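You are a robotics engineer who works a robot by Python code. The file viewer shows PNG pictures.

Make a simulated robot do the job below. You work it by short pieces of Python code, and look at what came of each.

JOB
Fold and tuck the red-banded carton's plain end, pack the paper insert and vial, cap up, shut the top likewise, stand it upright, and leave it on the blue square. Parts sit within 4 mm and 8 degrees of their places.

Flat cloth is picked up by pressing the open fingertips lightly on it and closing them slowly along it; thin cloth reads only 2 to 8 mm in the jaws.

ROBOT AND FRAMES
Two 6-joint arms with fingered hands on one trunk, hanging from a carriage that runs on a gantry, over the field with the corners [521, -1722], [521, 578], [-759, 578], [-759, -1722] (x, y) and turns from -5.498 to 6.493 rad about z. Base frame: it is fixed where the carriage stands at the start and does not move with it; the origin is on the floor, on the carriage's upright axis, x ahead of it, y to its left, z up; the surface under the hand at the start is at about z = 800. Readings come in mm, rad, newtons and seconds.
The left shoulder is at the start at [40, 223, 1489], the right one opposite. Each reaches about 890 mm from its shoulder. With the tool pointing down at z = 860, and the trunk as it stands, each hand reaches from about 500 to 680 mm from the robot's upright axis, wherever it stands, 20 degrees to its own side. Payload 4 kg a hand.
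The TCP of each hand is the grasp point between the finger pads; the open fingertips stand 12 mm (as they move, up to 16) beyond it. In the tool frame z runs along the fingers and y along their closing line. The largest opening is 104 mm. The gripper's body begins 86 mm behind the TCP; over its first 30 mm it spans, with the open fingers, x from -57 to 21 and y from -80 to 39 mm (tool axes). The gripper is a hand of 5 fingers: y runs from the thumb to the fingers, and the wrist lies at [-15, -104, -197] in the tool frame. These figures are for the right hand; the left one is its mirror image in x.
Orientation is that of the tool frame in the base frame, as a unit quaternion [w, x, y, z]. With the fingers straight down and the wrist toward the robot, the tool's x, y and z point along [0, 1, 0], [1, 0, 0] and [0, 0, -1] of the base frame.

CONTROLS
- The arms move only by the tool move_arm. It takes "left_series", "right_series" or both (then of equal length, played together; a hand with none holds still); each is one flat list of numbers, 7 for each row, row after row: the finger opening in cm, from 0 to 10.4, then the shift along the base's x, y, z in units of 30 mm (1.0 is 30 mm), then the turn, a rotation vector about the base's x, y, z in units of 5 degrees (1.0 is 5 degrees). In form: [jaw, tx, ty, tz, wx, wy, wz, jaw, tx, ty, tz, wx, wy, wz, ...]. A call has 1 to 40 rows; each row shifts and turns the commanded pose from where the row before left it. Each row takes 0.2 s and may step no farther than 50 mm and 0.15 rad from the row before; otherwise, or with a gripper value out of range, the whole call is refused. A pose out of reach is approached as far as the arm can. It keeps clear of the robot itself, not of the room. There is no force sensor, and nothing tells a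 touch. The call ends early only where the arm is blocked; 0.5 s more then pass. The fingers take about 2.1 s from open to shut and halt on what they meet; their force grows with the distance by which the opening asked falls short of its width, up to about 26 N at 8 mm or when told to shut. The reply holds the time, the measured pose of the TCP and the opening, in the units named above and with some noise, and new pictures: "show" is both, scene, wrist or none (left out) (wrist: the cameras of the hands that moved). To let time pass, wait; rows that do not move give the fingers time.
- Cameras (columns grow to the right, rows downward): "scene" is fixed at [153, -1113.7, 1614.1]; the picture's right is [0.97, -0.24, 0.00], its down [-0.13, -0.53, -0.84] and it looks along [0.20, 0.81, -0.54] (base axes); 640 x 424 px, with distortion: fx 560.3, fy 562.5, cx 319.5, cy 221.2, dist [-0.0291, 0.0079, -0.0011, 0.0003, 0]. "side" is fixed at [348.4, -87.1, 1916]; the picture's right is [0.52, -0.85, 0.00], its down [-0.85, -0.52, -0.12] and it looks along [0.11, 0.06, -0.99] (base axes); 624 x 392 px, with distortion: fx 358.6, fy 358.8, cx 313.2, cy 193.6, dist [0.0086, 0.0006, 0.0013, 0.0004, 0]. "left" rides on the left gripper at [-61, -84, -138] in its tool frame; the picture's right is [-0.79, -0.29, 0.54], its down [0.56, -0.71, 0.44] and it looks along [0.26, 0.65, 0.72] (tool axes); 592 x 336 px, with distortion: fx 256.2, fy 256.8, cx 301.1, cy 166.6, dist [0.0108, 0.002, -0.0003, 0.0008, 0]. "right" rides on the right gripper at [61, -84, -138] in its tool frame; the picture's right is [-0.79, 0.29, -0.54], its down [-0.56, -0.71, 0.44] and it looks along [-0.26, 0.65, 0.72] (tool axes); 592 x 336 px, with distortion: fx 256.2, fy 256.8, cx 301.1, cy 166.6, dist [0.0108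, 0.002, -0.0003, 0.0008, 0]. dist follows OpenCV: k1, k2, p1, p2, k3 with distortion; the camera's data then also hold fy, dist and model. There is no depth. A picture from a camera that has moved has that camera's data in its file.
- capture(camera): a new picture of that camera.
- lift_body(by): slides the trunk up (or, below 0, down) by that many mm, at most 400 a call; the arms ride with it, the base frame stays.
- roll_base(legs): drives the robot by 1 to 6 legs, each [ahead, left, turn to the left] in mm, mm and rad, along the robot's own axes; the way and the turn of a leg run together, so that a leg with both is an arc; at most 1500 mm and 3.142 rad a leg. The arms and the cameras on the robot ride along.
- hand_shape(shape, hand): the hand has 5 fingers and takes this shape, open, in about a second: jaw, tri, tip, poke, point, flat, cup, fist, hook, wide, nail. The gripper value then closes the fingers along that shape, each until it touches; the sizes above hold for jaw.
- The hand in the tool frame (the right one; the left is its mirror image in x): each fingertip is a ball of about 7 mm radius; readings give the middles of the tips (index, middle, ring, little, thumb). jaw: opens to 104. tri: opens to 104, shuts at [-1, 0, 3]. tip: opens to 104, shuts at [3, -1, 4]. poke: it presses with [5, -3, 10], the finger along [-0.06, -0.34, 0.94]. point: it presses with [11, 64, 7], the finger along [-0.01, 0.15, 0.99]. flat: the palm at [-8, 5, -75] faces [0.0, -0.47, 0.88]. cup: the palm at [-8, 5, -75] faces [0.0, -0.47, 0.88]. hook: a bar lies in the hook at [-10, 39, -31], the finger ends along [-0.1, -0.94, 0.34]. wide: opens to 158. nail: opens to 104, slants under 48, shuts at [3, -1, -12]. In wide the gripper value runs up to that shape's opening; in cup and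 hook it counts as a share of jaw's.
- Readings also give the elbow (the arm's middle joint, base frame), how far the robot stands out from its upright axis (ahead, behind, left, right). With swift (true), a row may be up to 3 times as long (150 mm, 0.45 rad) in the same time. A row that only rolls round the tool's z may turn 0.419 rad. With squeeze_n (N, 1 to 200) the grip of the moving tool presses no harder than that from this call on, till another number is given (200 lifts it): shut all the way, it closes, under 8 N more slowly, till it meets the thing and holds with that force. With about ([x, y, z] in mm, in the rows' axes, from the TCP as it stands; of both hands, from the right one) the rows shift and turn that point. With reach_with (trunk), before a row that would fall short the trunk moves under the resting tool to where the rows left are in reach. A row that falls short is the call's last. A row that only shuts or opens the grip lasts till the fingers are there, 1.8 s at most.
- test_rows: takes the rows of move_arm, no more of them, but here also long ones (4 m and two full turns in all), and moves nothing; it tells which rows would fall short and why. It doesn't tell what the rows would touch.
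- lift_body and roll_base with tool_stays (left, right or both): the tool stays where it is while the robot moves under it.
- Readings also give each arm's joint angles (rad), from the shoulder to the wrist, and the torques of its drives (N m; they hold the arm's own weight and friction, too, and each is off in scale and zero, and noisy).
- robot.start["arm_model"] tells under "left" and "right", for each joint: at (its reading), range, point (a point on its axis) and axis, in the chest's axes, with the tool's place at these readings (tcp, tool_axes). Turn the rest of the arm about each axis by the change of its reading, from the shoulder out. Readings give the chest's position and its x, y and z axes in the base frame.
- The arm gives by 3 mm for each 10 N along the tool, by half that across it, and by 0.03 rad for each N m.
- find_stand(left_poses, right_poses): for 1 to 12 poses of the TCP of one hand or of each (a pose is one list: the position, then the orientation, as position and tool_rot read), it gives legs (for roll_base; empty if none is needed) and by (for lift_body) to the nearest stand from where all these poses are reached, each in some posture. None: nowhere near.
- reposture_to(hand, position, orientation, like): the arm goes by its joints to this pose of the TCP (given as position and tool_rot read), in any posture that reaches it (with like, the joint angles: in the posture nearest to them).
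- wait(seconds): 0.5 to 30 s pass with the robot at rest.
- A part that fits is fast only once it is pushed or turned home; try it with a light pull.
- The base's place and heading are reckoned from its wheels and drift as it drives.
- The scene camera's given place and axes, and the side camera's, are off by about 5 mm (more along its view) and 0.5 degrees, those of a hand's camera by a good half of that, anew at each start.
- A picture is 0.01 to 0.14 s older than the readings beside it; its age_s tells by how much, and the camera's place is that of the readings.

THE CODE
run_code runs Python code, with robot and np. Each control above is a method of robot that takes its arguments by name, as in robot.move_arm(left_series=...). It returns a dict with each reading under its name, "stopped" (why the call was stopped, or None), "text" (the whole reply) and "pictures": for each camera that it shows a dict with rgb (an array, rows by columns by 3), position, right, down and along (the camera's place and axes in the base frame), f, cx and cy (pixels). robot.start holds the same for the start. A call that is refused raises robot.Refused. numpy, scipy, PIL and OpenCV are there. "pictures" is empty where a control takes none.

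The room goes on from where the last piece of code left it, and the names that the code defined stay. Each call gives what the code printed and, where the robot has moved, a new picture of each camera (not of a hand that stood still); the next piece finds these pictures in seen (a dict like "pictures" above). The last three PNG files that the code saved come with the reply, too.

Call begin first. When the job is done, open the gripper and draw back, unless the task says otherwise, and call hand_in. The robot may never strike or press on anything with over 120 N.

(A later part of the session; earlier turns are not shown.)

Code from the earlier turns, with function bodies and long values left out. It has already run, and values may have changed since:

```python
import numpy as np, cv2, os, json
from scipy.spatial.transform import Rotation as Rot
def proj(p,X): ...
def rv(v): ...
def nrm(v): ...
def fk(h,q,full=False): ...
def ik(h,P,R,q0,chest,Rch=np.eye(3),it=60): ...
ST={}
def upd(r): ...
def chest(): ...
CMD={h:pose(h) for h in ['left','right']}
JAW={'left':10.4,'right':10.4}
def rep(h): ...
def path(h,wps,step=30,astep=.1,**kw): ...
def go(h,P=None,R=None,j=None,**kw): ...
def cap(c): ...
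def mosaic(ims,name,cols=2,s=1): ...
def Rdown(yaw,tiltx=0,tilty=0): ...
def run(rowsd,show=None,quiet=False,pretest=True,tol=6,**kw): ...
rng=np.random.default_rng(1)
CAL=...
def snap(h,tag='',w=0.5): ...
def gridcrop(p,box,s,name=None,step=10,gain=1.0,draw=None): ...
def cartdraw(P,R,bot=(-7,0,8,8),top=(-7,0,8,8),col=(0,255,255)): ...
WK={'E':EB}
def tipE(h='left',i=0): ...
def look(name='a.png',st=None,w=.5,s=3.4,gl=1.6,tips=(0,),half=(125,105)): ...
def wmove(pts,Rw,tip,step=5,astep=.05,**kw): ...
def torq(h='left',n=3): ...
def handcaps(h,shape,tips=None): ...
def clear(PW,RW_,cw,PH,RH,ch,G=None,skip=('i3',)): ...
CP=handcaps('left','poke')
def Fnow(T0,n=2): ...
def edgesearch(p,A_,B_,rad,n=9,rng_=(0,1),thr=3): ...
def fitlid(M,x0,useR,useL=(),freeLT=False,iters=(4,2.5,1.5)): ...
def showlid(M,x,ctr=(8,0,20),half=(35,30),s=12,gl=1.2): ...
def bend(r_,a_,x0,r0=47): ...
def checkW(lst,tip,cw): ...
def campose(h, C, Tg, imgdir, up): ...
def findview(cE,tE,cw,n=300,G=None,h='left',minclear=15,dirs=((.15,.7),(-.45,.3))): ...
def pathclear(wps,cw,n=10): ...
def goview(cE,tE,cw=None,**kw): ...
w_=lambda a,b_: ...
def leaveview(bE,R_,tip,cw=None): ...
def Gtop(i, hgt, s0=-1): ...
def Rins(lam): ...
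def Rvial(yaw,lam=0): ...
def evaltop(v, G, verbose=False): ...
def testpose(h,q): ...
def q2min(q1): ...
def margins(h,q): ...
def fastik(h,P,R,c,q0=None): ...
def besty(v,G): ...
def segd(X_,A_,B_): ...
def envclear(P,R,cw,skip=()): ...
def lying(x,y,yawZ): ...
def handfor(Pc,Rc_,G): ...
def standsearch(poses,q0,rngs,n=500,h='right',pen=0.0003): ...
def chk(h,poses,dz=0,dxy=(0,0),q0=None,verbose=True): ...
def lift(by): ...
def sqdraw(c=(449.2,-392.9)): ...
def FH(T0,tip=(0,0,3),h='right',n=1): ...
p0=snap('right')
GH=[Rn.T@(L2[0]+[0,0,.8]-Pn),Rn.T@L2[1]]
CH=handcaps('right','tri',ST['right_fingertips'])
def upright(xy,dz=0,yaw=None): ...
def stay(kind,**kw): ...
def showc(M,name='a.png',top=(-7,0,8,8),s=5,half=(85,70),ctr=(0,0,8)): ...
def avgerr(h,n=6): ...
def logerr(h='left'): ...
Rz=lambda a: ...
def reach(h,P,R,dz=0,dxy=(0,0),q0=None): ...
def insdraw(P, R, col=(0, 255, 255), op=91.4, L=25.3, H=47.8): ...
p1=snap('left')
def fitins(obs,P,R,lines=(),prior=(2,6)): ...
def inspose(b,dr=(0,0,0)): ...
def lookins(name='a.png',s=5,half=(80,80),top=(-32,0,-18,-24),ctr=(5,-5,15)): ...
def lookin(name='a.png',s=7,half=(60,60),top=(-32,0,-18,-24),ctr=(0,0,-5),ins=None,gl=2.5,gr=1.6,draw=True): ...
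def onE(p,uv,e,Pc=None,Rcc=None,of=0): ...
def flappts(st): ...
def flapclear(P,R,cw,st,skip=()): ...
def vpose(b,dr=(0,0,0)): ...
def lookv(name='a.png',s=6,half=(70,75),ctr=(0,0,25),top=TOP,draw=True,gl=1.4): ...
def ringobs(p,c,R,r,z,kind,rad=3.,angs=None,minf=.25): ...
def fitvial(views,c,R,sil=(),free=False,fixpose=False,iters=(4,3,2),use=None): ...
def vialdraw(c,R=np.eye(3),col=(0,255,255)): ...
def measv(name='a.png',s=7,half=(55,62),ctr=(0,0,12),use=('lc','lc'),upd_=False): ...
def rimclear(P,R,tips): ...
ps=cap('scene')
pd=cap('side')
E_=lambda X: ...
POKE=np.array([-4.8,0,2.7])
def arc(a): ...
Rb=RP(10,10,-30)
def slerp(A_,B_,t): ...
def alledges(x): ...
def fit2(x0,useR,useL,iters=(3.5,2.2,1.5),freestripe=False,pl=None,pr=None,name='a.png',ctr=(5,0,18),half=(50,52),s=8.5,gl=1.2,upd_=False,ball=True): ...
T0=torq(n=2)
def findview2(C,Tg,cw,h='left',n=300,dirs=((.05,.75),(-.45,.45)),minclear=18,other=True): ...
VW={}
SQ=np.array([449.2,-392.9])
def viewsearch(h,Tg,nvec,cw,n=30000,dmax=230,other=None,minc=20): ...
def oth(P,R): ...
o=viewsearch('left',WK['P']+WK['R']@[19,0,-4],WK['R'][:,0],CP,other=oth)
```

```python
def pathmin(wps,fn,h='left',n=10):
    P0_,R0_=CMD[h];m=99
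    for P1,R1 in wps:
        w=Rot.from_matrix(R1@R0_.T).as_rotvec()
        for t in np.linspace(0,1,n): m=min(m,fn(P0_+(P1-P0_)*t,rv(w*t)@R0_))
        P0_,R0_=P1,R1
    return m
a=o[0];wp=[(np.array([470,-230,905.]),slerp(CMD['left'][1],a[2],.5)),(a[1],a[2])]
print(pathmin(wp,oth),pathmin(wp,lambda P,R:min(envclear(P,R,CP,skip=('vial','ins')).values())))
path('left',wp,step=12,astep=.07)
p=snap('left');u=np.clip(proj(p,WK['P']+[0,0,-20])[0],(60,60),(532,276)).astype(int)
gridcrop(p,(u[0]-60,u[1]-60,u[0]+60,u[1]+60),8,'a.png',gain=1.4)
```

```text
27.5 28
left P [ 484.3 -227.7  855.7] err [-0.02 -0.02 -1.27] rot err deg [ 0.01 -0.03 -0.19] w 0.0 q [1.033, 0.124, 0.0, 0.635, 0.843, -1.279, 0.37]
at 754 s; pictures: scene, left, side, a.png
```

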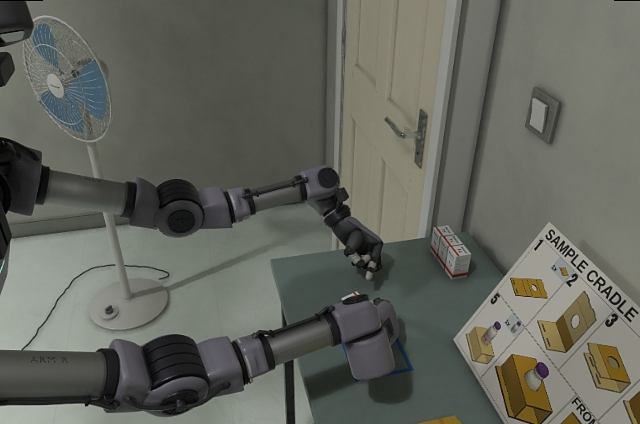

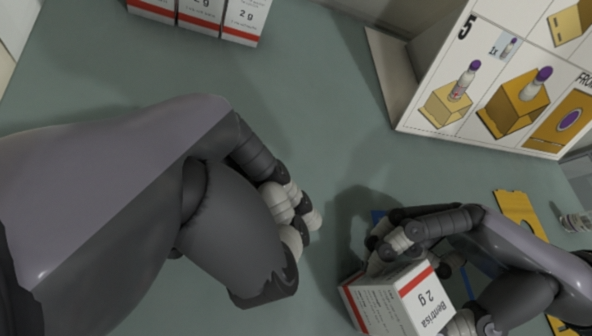

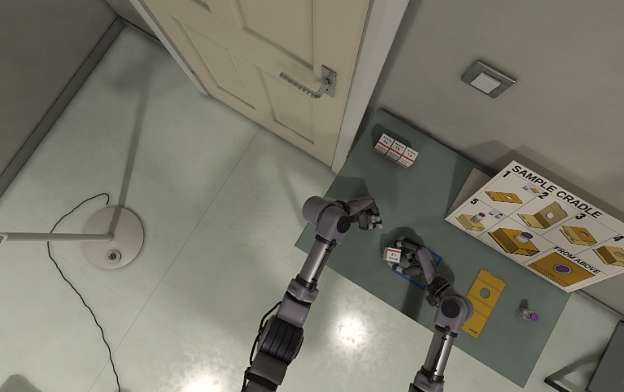

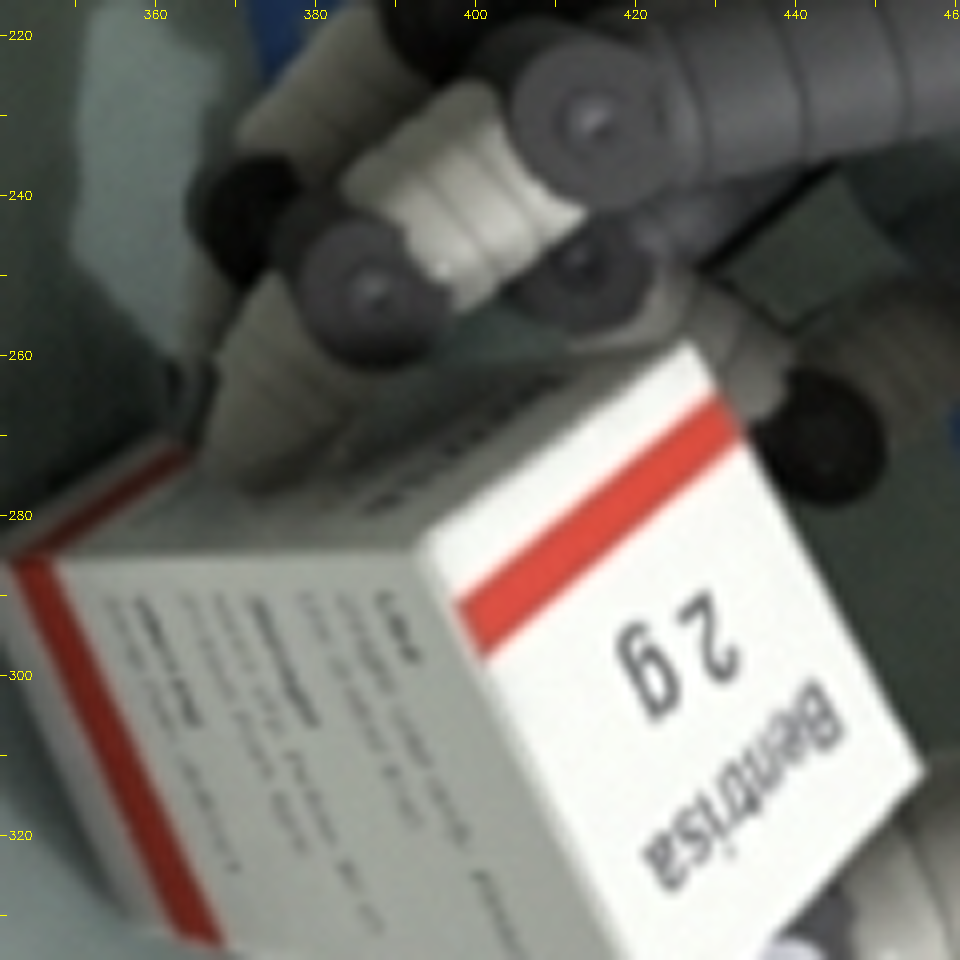

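```python
wp=[(np.array([480,-205,885.]),slerp(CMD['left'][1],Rz(-35)@Rins(40),.5)),(np.array([470,-215,870.]),Rz(-35)@Rins(40))]
print(pathmin(wp,oth),pathmin(wp,lambda P,R:min(envclear(P,R,CP,skip=('vial','ins')).values())),reach('left',*wp[1]))
path('left',wp,step=12,astep=.07)
p0=snap('left')
PH0,RH0=CMD['right']
go('right',PH0+[0,0,5],RH0,step=1.5)
p1=snap('left',w=1.0)
u=np.clip(proj(p0,WK['P']+[0,0,-40])[0],(60,60),(532,276)).astype(int)
mosaic([gridcrop(p,(u[0]-60,u[1]-60,u[0]+60,u[1]+60),7,gain=1.5) for p in (p0,p1)],'a.png')
```

```text
58.1 28 (np.float64(-0.11454161321094909), array([ 1.39,  0.14,  0.  ,  0.03,  0.92, -1.39, -0.68]))
left hand would fall short: row 4, 5, 6, 7 (row 4: the arm is stretched; short by 5.0 mm and 0.052 rad; no clear posture reaches the last pose from here; it does with the tool turned by [0.14, -0.454, 0.244] rad about the base axes; with reach_with the robot looks for a place from which the rows are in reach)
left fingertips at the last pose, as now bent (base frame): [[467.0, -217.0, 870.0], [490.0, -181.0, 898.0], [497.0, -164.0, 894.0], [505.0, -149.0, 889.0], [481.0, -194.0, 904.0]]
Traceback (most recent call last):
  File "code146", line 3, in <module>
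    path('left',wp,step=12,astep=.07)
    ~~~~^^^^^^^^^^^^^^^^^^^^^^^^^^^^^
  File "code5", line 45, in path
    return run({h:mkrows(*CMD[h],wps,step,astep)},**kw)
  File "code10", line 14, in run
    print(t['text']); raise RuntimeError('would fall short')
                      ^^^^^^^^^^^^^^^^^^^^^^^^^^^^^^^^^^^^^^
RuntimeError: would fall short
at 754 s; pictures: scene, side
```

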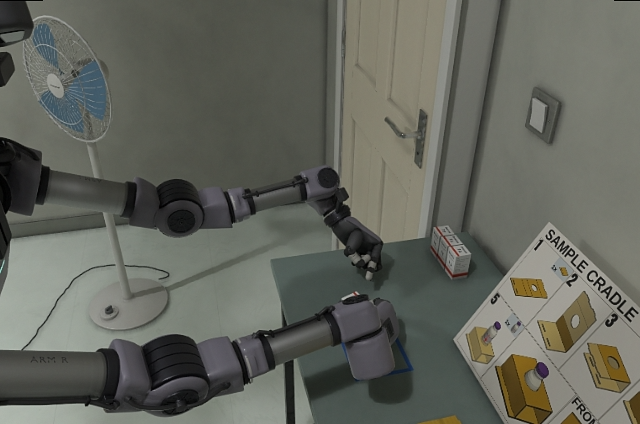

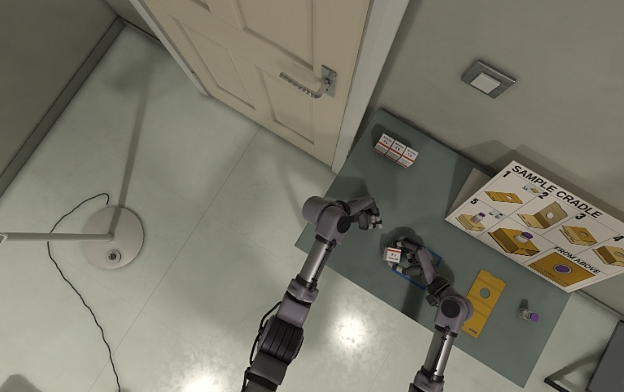

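```python
o=viewsearch('left',WK['P']+WK['R']@[-5,10,-60],WK['R']@nrm([-.45,.6,-.6]),CP,other=oth,minc=35,n=20000)
for a in o[:4]: print(round(a[0],2),a[1],a[3].round(2),round(a[4]),np.round(a[5],2),WK['R'].T@(a[1]+a[2]@CAL['left'][0]-WK['P']),round(np.degrees(Rot.from_matrix(a[2]@CMD['left'][1].T).magnitude())))
a=o[0];wp=[((CMD['left'][0]+a[1])/2+[0,15,35],slerp(CMD['left'][1],a[2],.5)),(a[1],a[2])]
m1,m2=pathmin(wp,oth),pathmin(wp,lambda P,R:min(envclear(P,R,CP,skip=('vial','ins')).values()));print(m1,m2)
assert m1>20 and m2>20
path('left',wp,step=14,astep=.08)
p0=snap('left')
PH0,RH0=CMD['right']
go('right',PH0+[0,0,5],RH0,step=1.5)
p1=snap('left',w=1.0)
u=np.clip(proj(p0,WK['P']+[0,0,-40])[0],(65,65),(527,271)).astype(int)
mosaic([gridcrop(p,(u[0]-65,u[1]-65,u[0]+65,u[1]+65),6.5,gain=1.4) for p in (p0,p1)],'a.png')
```

```text
-0.04 [ 460.38 -261.58  912.47] [ 0.87  0.2   0.    0.97  1.48 -1.37 -1.26] 226 [0.58 0.49] [-21.78 183.7   84.35] 98
-0.17 [ 480.68 -199.67  834.43] [ 0.83  0.18  0.    0.94  0.97 -1.15 -0.22] 223 [0.62 0.35] [ 12.36 169.58  95.22] 38
-0.19 [ 507.61 -263.87  930.88] [ 0.94  0.1   0.    1.02  1.14 -1.35 -1.7 ] 217 [ 0.91 -0.1 ] [  9.87 161.24  95.43] 130
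-0.2 [ 478.25 -197.58  853.56] [ 0.91  0.05  0.    1.02  0.57 -1.38 -0.85] 220 [ 0.53 -0.16] [-16.73 150.96 108.93] 86
41.5 28
left P [ 460.7 -262.1  910.4] err [ 0.32 -0.52 -2.07] rot err deg [-0.12 -0.13 -0.01] w 0.0 q [0.874, 0.197, 0.0, 0.953, 1.482, -1.361, -1.276]
right P [ 433.3 -307.3  838. ] err [0.47 0.72 0.06] rot err deg [0.22 0.6  0.01] w 32.2 q [0.902, -0.262, 0.0, 0.719, 0.845, -1.082, -0.047]
at 762 s; pictures: scene, right, left, side, a.png
```

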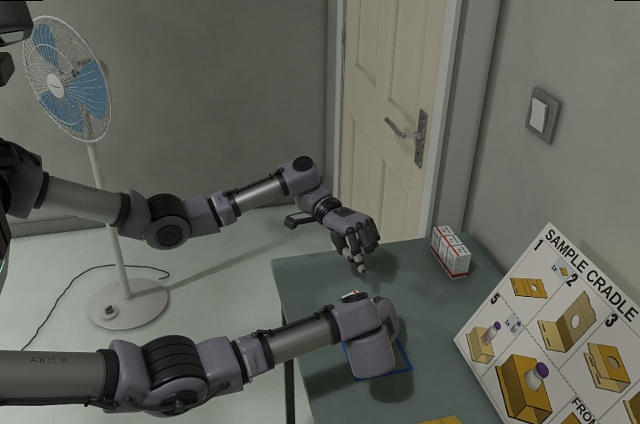

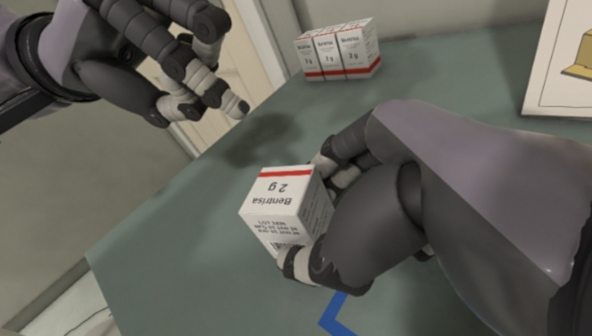

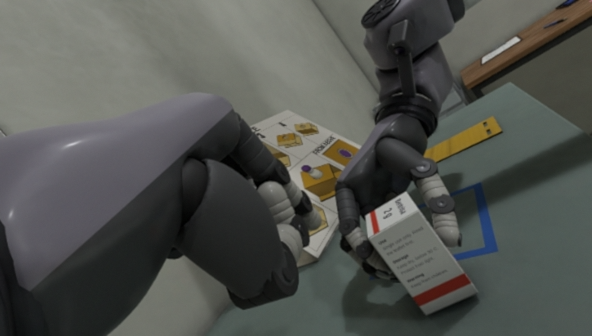

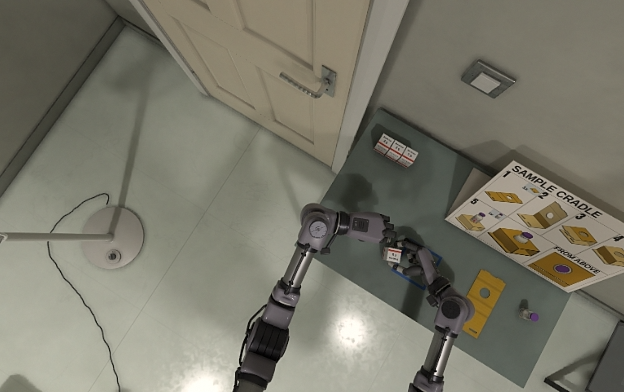

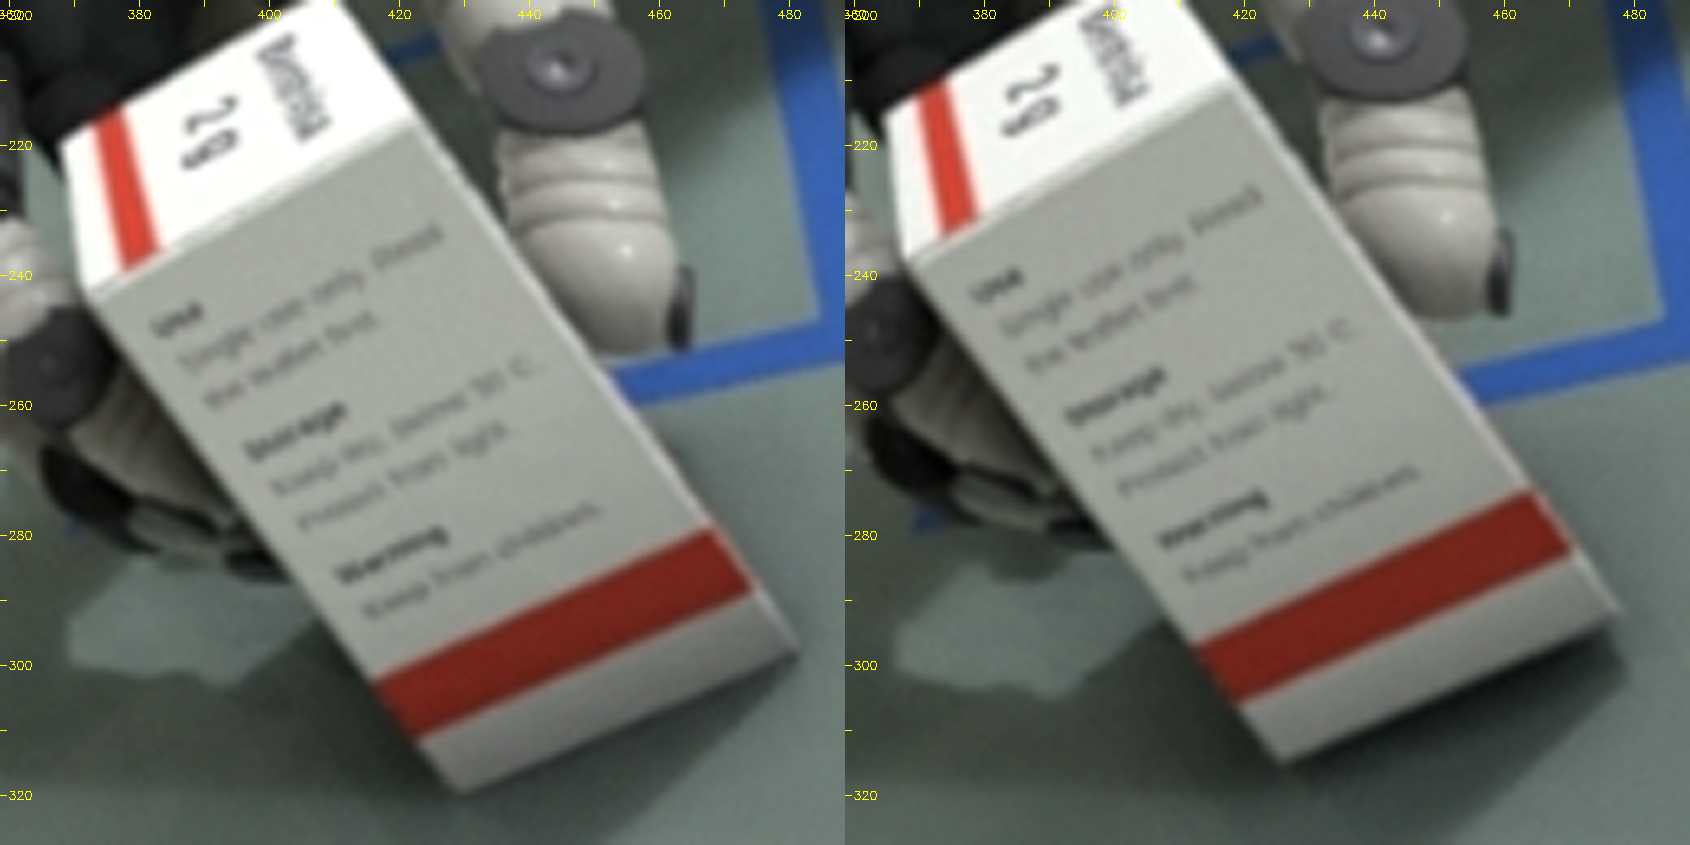

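```python
Cc=PH0+RH0@GH[0]
Rn=Rz(-12)@RH0;Pn=np.r_[SQ,Cc[2]]-Rn@GH[0]
path('right',[(PH0+[0,0,8],RH0),(Pn+[0,0,8],Rn)],step=6,astep=.03)
pl=snap('left');pr=snap('right',w=0)
T0=torq('right',2)
for dz in (5,3.5,2.5,1.7,1,0.3,-.4,-1.1,-1.8):
    go('right',Pn+[0,0,dz],Rn,step=2,quiet=True);F=FH(T0);print(dz,F)
    if F[2]<-1.3:break
pl=snap('left');pr=snap('right',w=0)
Pc,Rcc=pr['P']+pr['R']@GH[0],pr['R']@GH[1];print(Pc,np.degrees(Rot.from_matrix(Rcc).as_rotvec()))
mosaic([gridcrop(pl,(300,120,592,336),3,gain=1.3,draw=sqdraw()),gridcrop(pr,(150,120,442,336),3,gain=1.1,draw=sqdraw())],'a.png')
```

```text
right P [ 451.2 -396.1  839.7] err [-0.09 -0.02 -1.24] rot err deg [0.35 0.44 0.02] w 30.1 q [0.73, -0.162, 0.0, 1.059, 0.777, -1.096, 0.157]
5 [-0.18 -0.08  0.3 ]
3.5 [-0.29 -0.27  0.35]
2.5 [-0.17 -0.07  0.26]
1.7 [-0.13 -0.17  0.25]
1 [0.01 0.18 0.09]
0.3 [-0.09 -0.43 -0.78]
-0.4 [ 0.22 -0.68 -2.28]
[ 449.23 -392.95  832.68] [0.09 0.07 8.58]
at 774 s; pictures: scene, right, side, a.png
```

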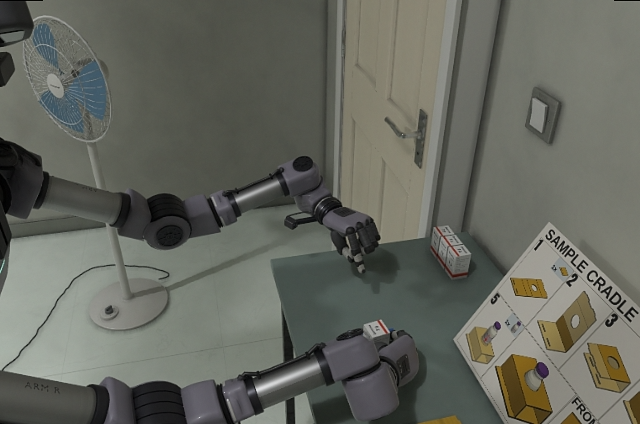

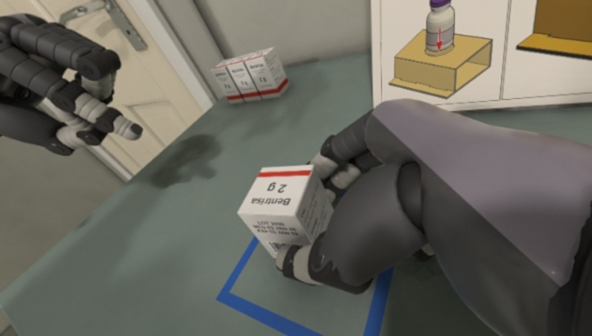

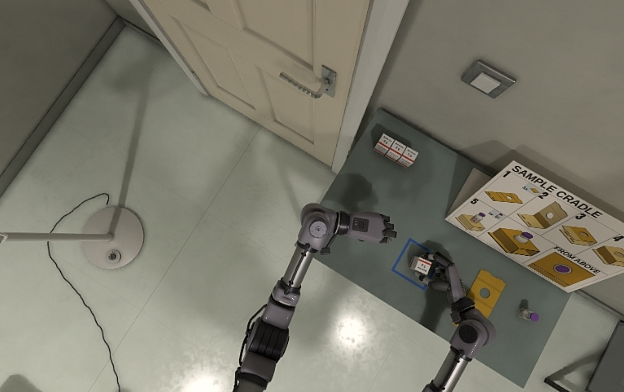

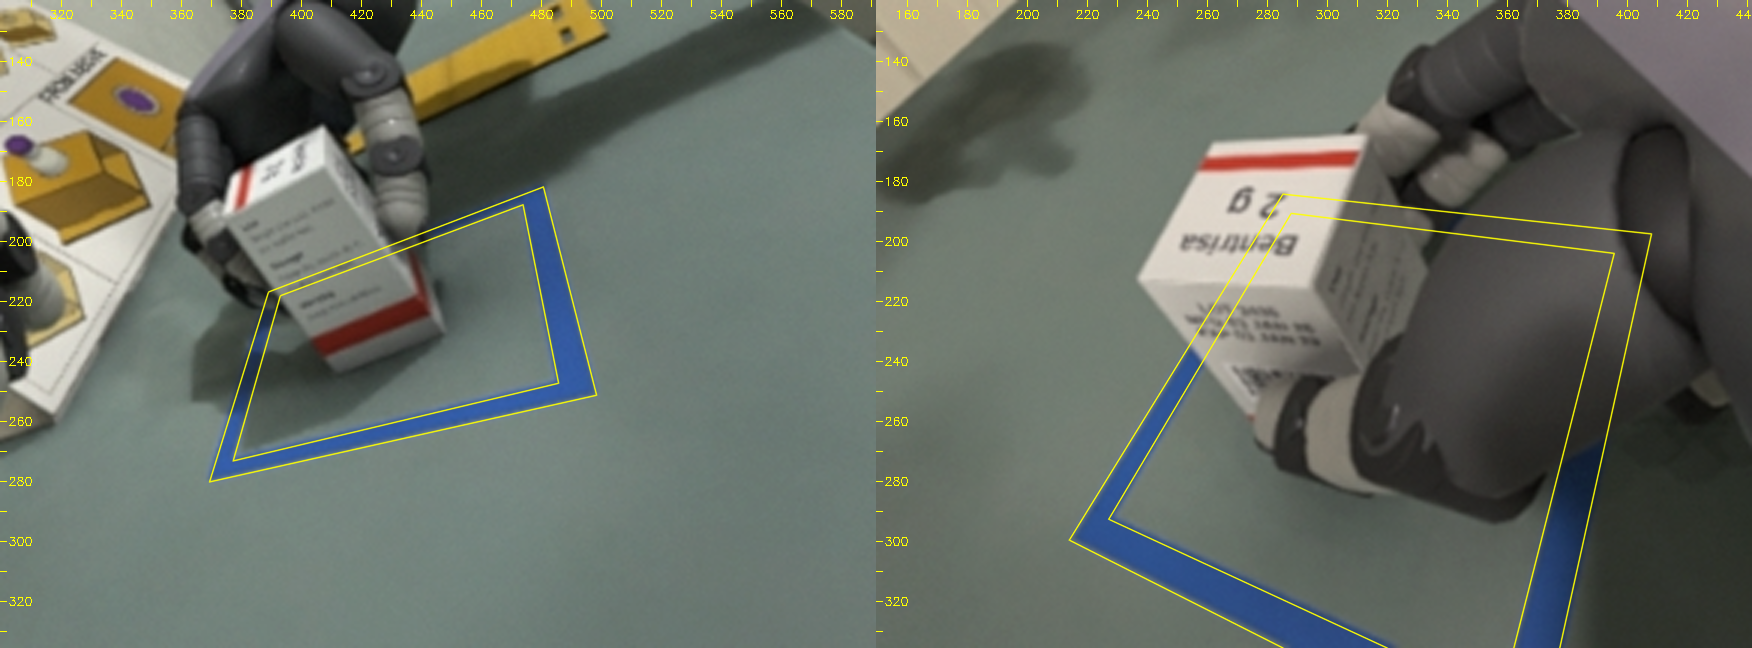

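```python
go('right',Pn+[0,0,0.3],Rn,step=2,quiet=True)
run({'right':[[j,0,0,0,0,0,0] for j in (3.4,3.8,4.3,5,6,7)]})
upd(robot.wait(seconds=.6));print(ST['right_gripper_width'],ST['right_fingertips'])
pr=snap('right',w=0)
P_=CMD['right'][0];zt=Rn[:,2]
wp=[(P_-zt*25+[0,0,6],Rn),(P_-zt*70+[0,0,20],Rn),(P_-zt*90+[-10,0,80],Rn)]
cw=handcaps('right','tri',ST['right_fingertips'])
print([envclear(*w,cw,skip=('vial','ins')) for w in wp])
path('right',wp,step=8)
pl=snap('left');pr2=snap('right',w=0)
mosaic([pr,pr2,pl],'a.png',cols=2,s=1.4)
```

```text
right P [ 451.1 -395.4  832.3] err [-0.19  0.68 -0.94] rot err deg [0.35 0.44 0.02] w 70.4 q [0.731, -0.159, 0.0, 1.033, 0.787, -1.08, 0.136]
70.9 [[8.4, 42.2, 4.1], [-9.9, 42.0, 4.0], [-26.5, -7.4, -55.2], [-42.5, -8.9, -62.2], [0.1, -43.4, 2.9]]
[{'table': 29, 'boxes': 241, 'purple': 147, 'poster': 100}, {'table': 68, 'boxes': 266, 'purple': 141, 'poster': 116}, {'table': 140, 'boxes': 300, 'purple': 174, 'poster': 159}]
right P [ 449.6 -469.9  961.8] err [-1.13 -0.25 -2.41] rot err deg [0.35 0.44 0.02] w 70.9 q [0.794, -0.031, 0.0, 1.342, 0.824, -1.368, 0.387]
at 783 s; pictures: scene, right, side, a.png
```

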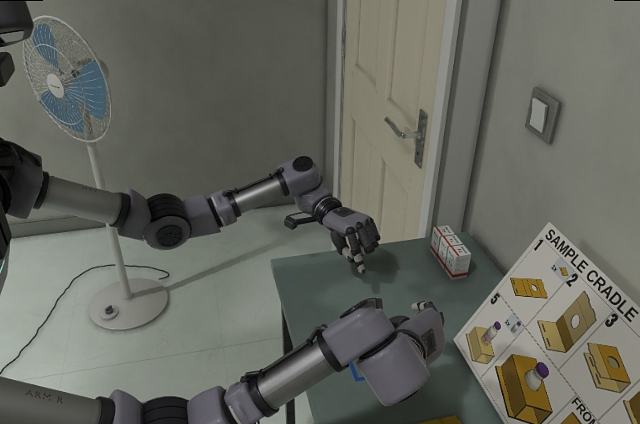

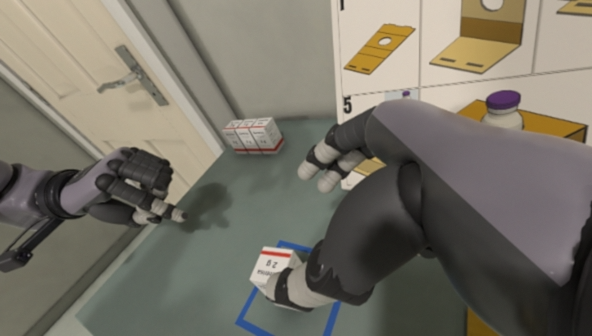

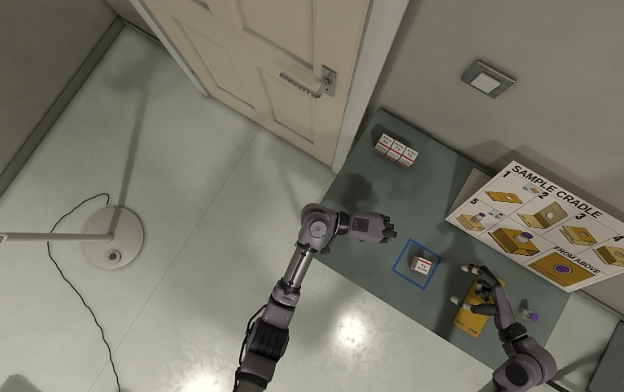

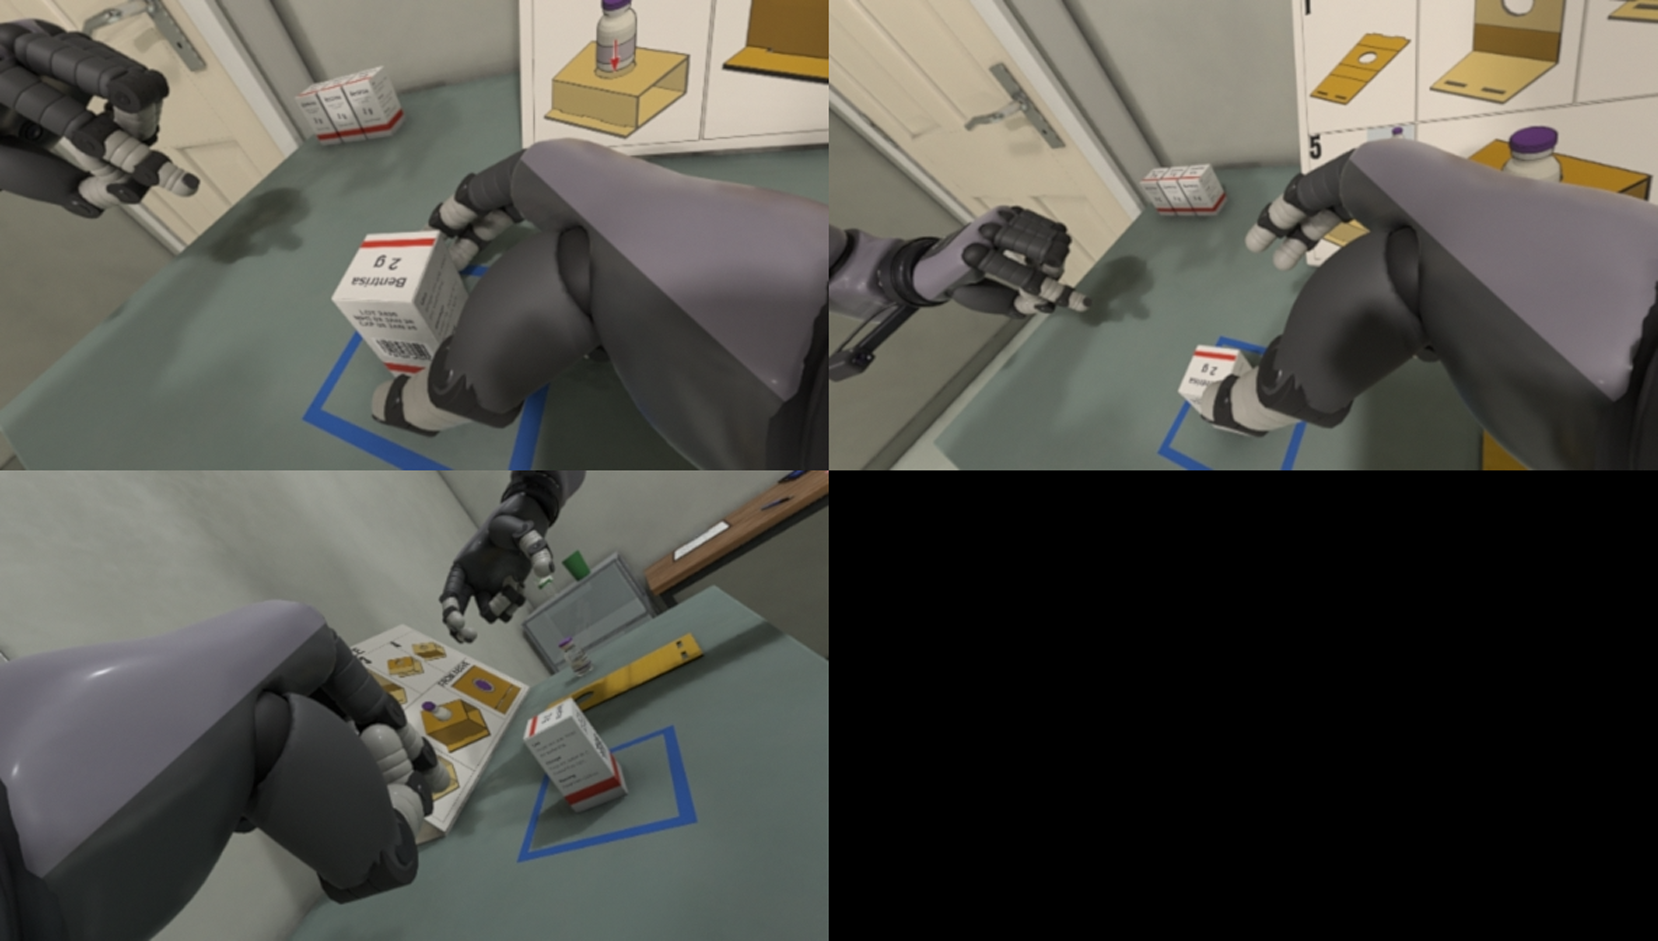

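```python
upd(robot.wait(seconds=8))
pl=snap('left',w=0)
Pf,Rf=upright(SQ,-.7,8.5)
u=proj(pl,Pf)[0].astype(int)
a=gridcrop(pl,(u[0]-55,u[1]-55,u[0]+55,u[1]+55),7.5,gain=1.3);b=gridcrop(pl,(u[0]-55,u[1]-55,u[0]+55,u[1]+55),7.5,gain=1.3,draw=cartdraw(Pf,Rf,bot=None,top=None))
mosaic([a,b],'a.png')
path('left',[(CMD['left'][0]+[-10,40,70],CMD['left'][1]),(np.array([330,-70,1040.]),Rz(-15)@Rins(20))],step=25,astep=.1)
upd(robot.hand_shape(shape='jaw',hand='left'));JAW['left']=10.4
path('right',[(CMD['right'][0]+[-40,-20,70],CMD['right'][1]),(np.array([300,-600,1070.]),Rdown(10,0,0))],step=25,astep=.1)
upd(robot.hand_shape(shape='jaw',hand='right'));JAW['right']=10.4
upd(robot.wait(seconds=3));print(ST['left_gripper_width'],ST['right_gripper_width'])
ps=cap('scene');pd=cap('side');s0=robot.start['pictures']
mosaic([gridcrop(s0['scene'],(260,200,640,424),2.2,step=0),gridcrop(ps,(260,200,640,424),2.2,step=0),gridcrop(s0['side'],(290,100,624,392),2.5,step=0),gridcrop(pd,(290,100,624,392),2.5,step=0)],'b.png')
```

```text
left P [ 330.5  -69.5 1037.7] err [ 0.5  0.5 -2.3] rot err deg [ 0.45 -0.04  0.14] w 0.0 q [0.777, 0.553, 0.0, 1.785, 1.028, -1.852, 0.248]
right hand would fall short: row 10, 11, 12, 13, 14 (row 10: joint 5 at its end (1 is at the shoulder); short by 8.0 mm and 0.052 rad; the last pose is in reach with the trunk moved by 100.0 mm; with reach_with the robot looks for a place from which the rows are in reach)
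right fingertips at the last pose, as now bent (base frame): [[339.0, -583.0, 1065.0], [342.0, -602.0, 1065.0], [297.0, -626.0, 1124.0], [298.0, -642.0, 1131.0], [257.0, -606.0, 1066.0]]
Traceback (most recent call last):
  File "code150", line 9, in <module>
    path('right',[(CMD['right'][0]+[-40,-20,70],CMD['right'][1]),(np.array([300,-600,1070.]),Rdown(10,0,0))],step=25,astep=.1)
    ~~~~^^^^^^^^^^^^^^^^^^^^^^^^^^^^^^^^^^^^^^^^^^^^^^^^^^^^^^^^^^^^^^^^^^^^^^^^^^^^^^^^^^^^^^^^^^^^^^^^^^^^^^^^^^^^^^^^^^^^^^
  File "code5", line 45, in path
    return run({h:mkrows(*CMD[h],wps,step,astep)},**kw)
  File "code10", line 14, in run
    print(t['text']); raise RuntimeError('would fall short')
                      ^^^^^^^^^^^^^^^^^^^^^^^^^^^^^^^^^^^^^^
RuntimeError: would fall short
at 796 s; pictures: scene, left, side, a.png
```

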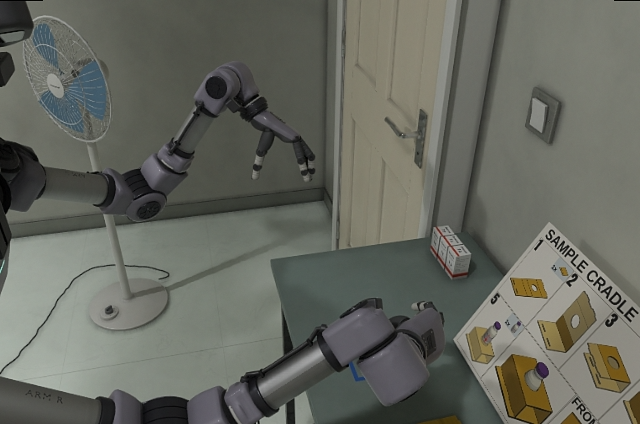

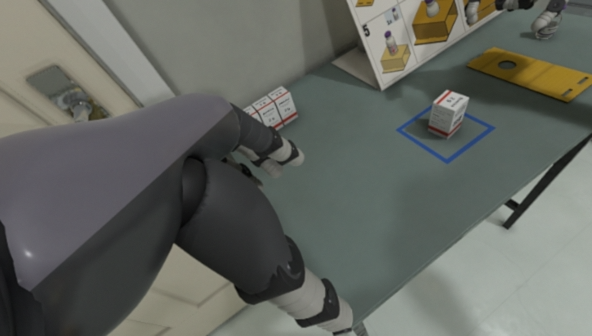

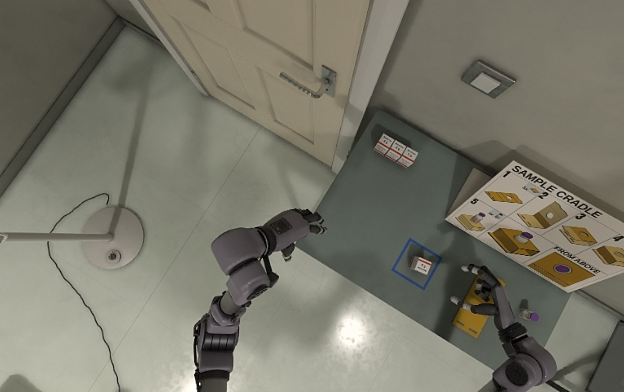

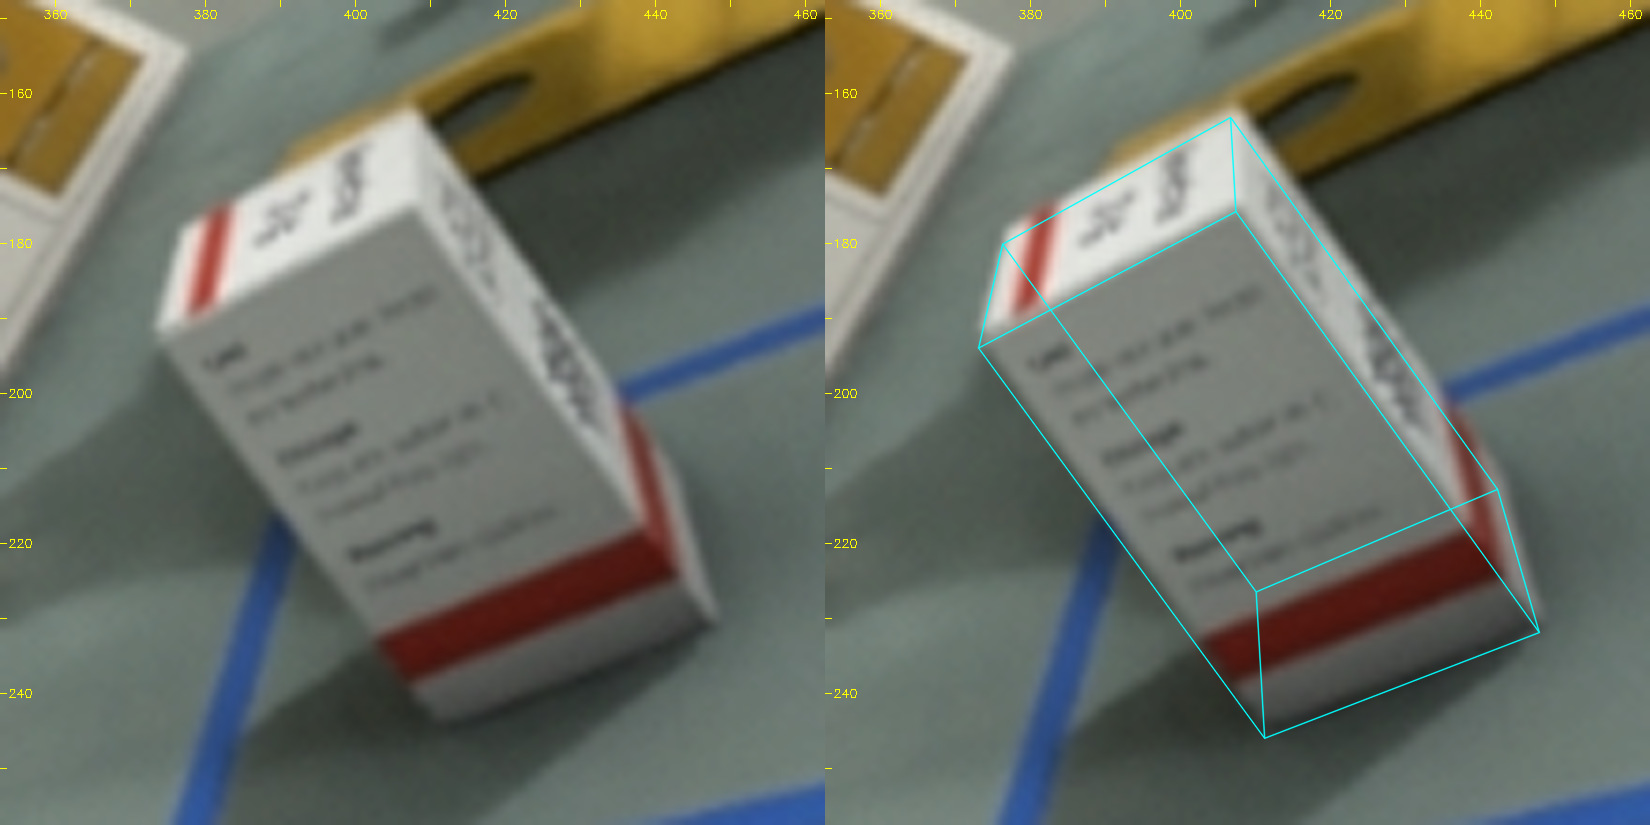

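```python
lift(120)
go('right',np.array([300,-580,1090.]),CMD['right'][1],step=25)
upd(robot.hand_shape(shape='jaw',hand='right'));JAW['right']=10.4
upd(robot.wait(seconds=3));print(ST['left_gripper_width'],ST['right_gripper_width'])
ps=cap('scene');pd=cap('side');s0=robot.start['pictures']
mosaic([gridcrop(s0['scene'],(260,200,640,424),2.2,step=0),gridcrop(ps,(260,200,640,424),2.2,step=0),gridcrop(s0['side'],(290,100,624,392),2.5,step=0),gridcrop(pd,(290,100,624,392),2.5,step=0)],'b.png')
```

```text
left P [ 331.2  -68.5 1155.7] err [ 1.2  1.5 -2.9] rot err deg [ 0.54  0.   -0.03] w 96.4 q [0.782, 0.553, 0.0, 1.784, 1.028, -1.855, 0.248]
right P [ 450.2 -469.9 1082. ] err [-0.53 -0.25 -0.81] rot err deg [0.35 0.44 0.02] w 70.9 q [0.796, -0.031, 0.0, 1.344, 0.824, -1.37, 0.391]
None [-240.5, -405.9, 1296.7]
right P [ 299.7 -579.8 1089.6] err [-0.3  0.2 -0.4] rot err deg [0.35 0.44 0.02] w 70.9 q [0.382, 0.407, 0.0, 2.016, 1.192, -1.4, 0.672]
96.4 95.9
at 807 s; pictures: scene, right, left, side, b.png
```

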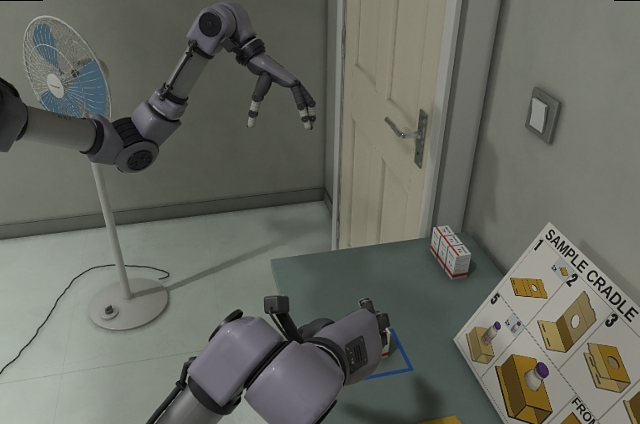

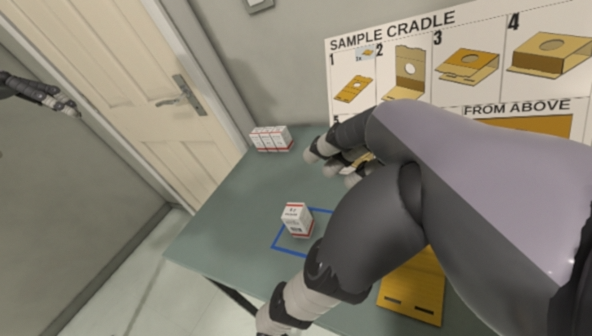

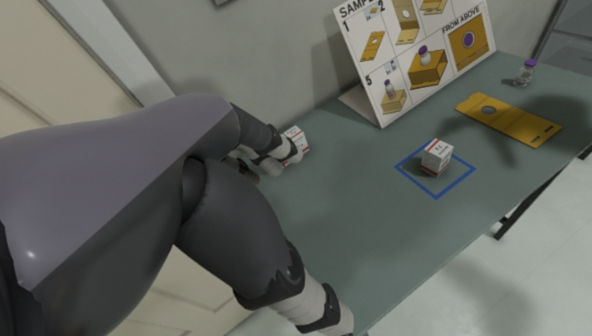

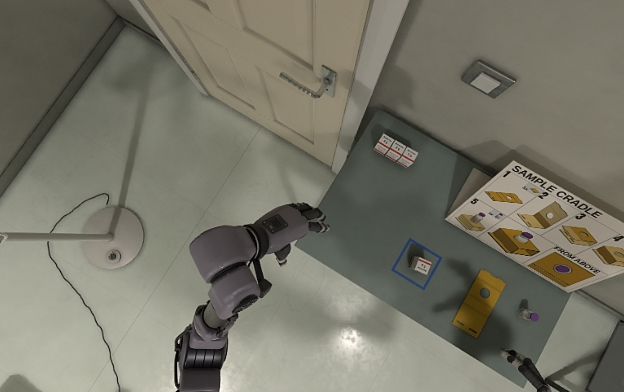

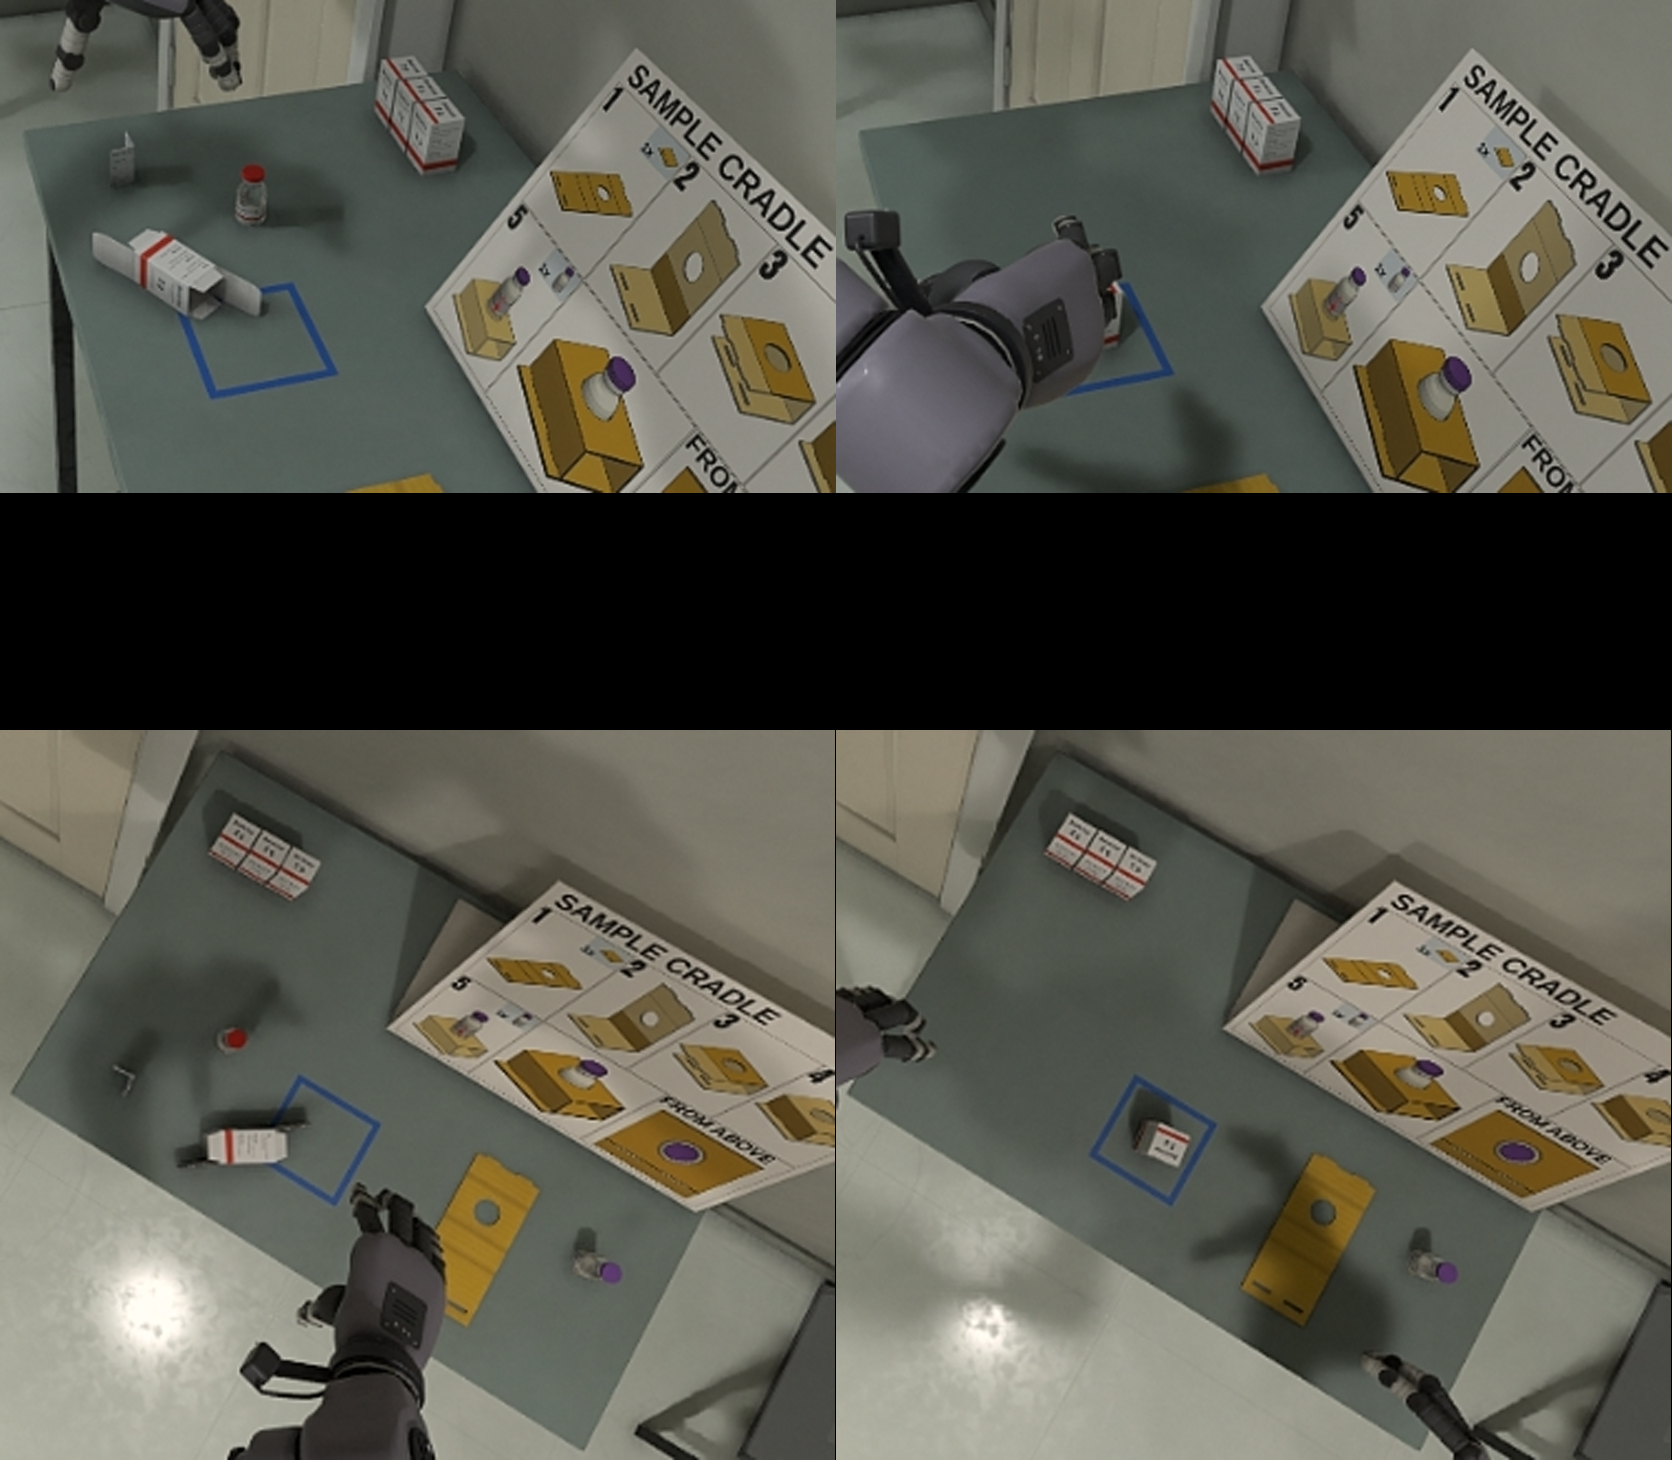

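Request:
hand_in()

```text
Handed in.
```

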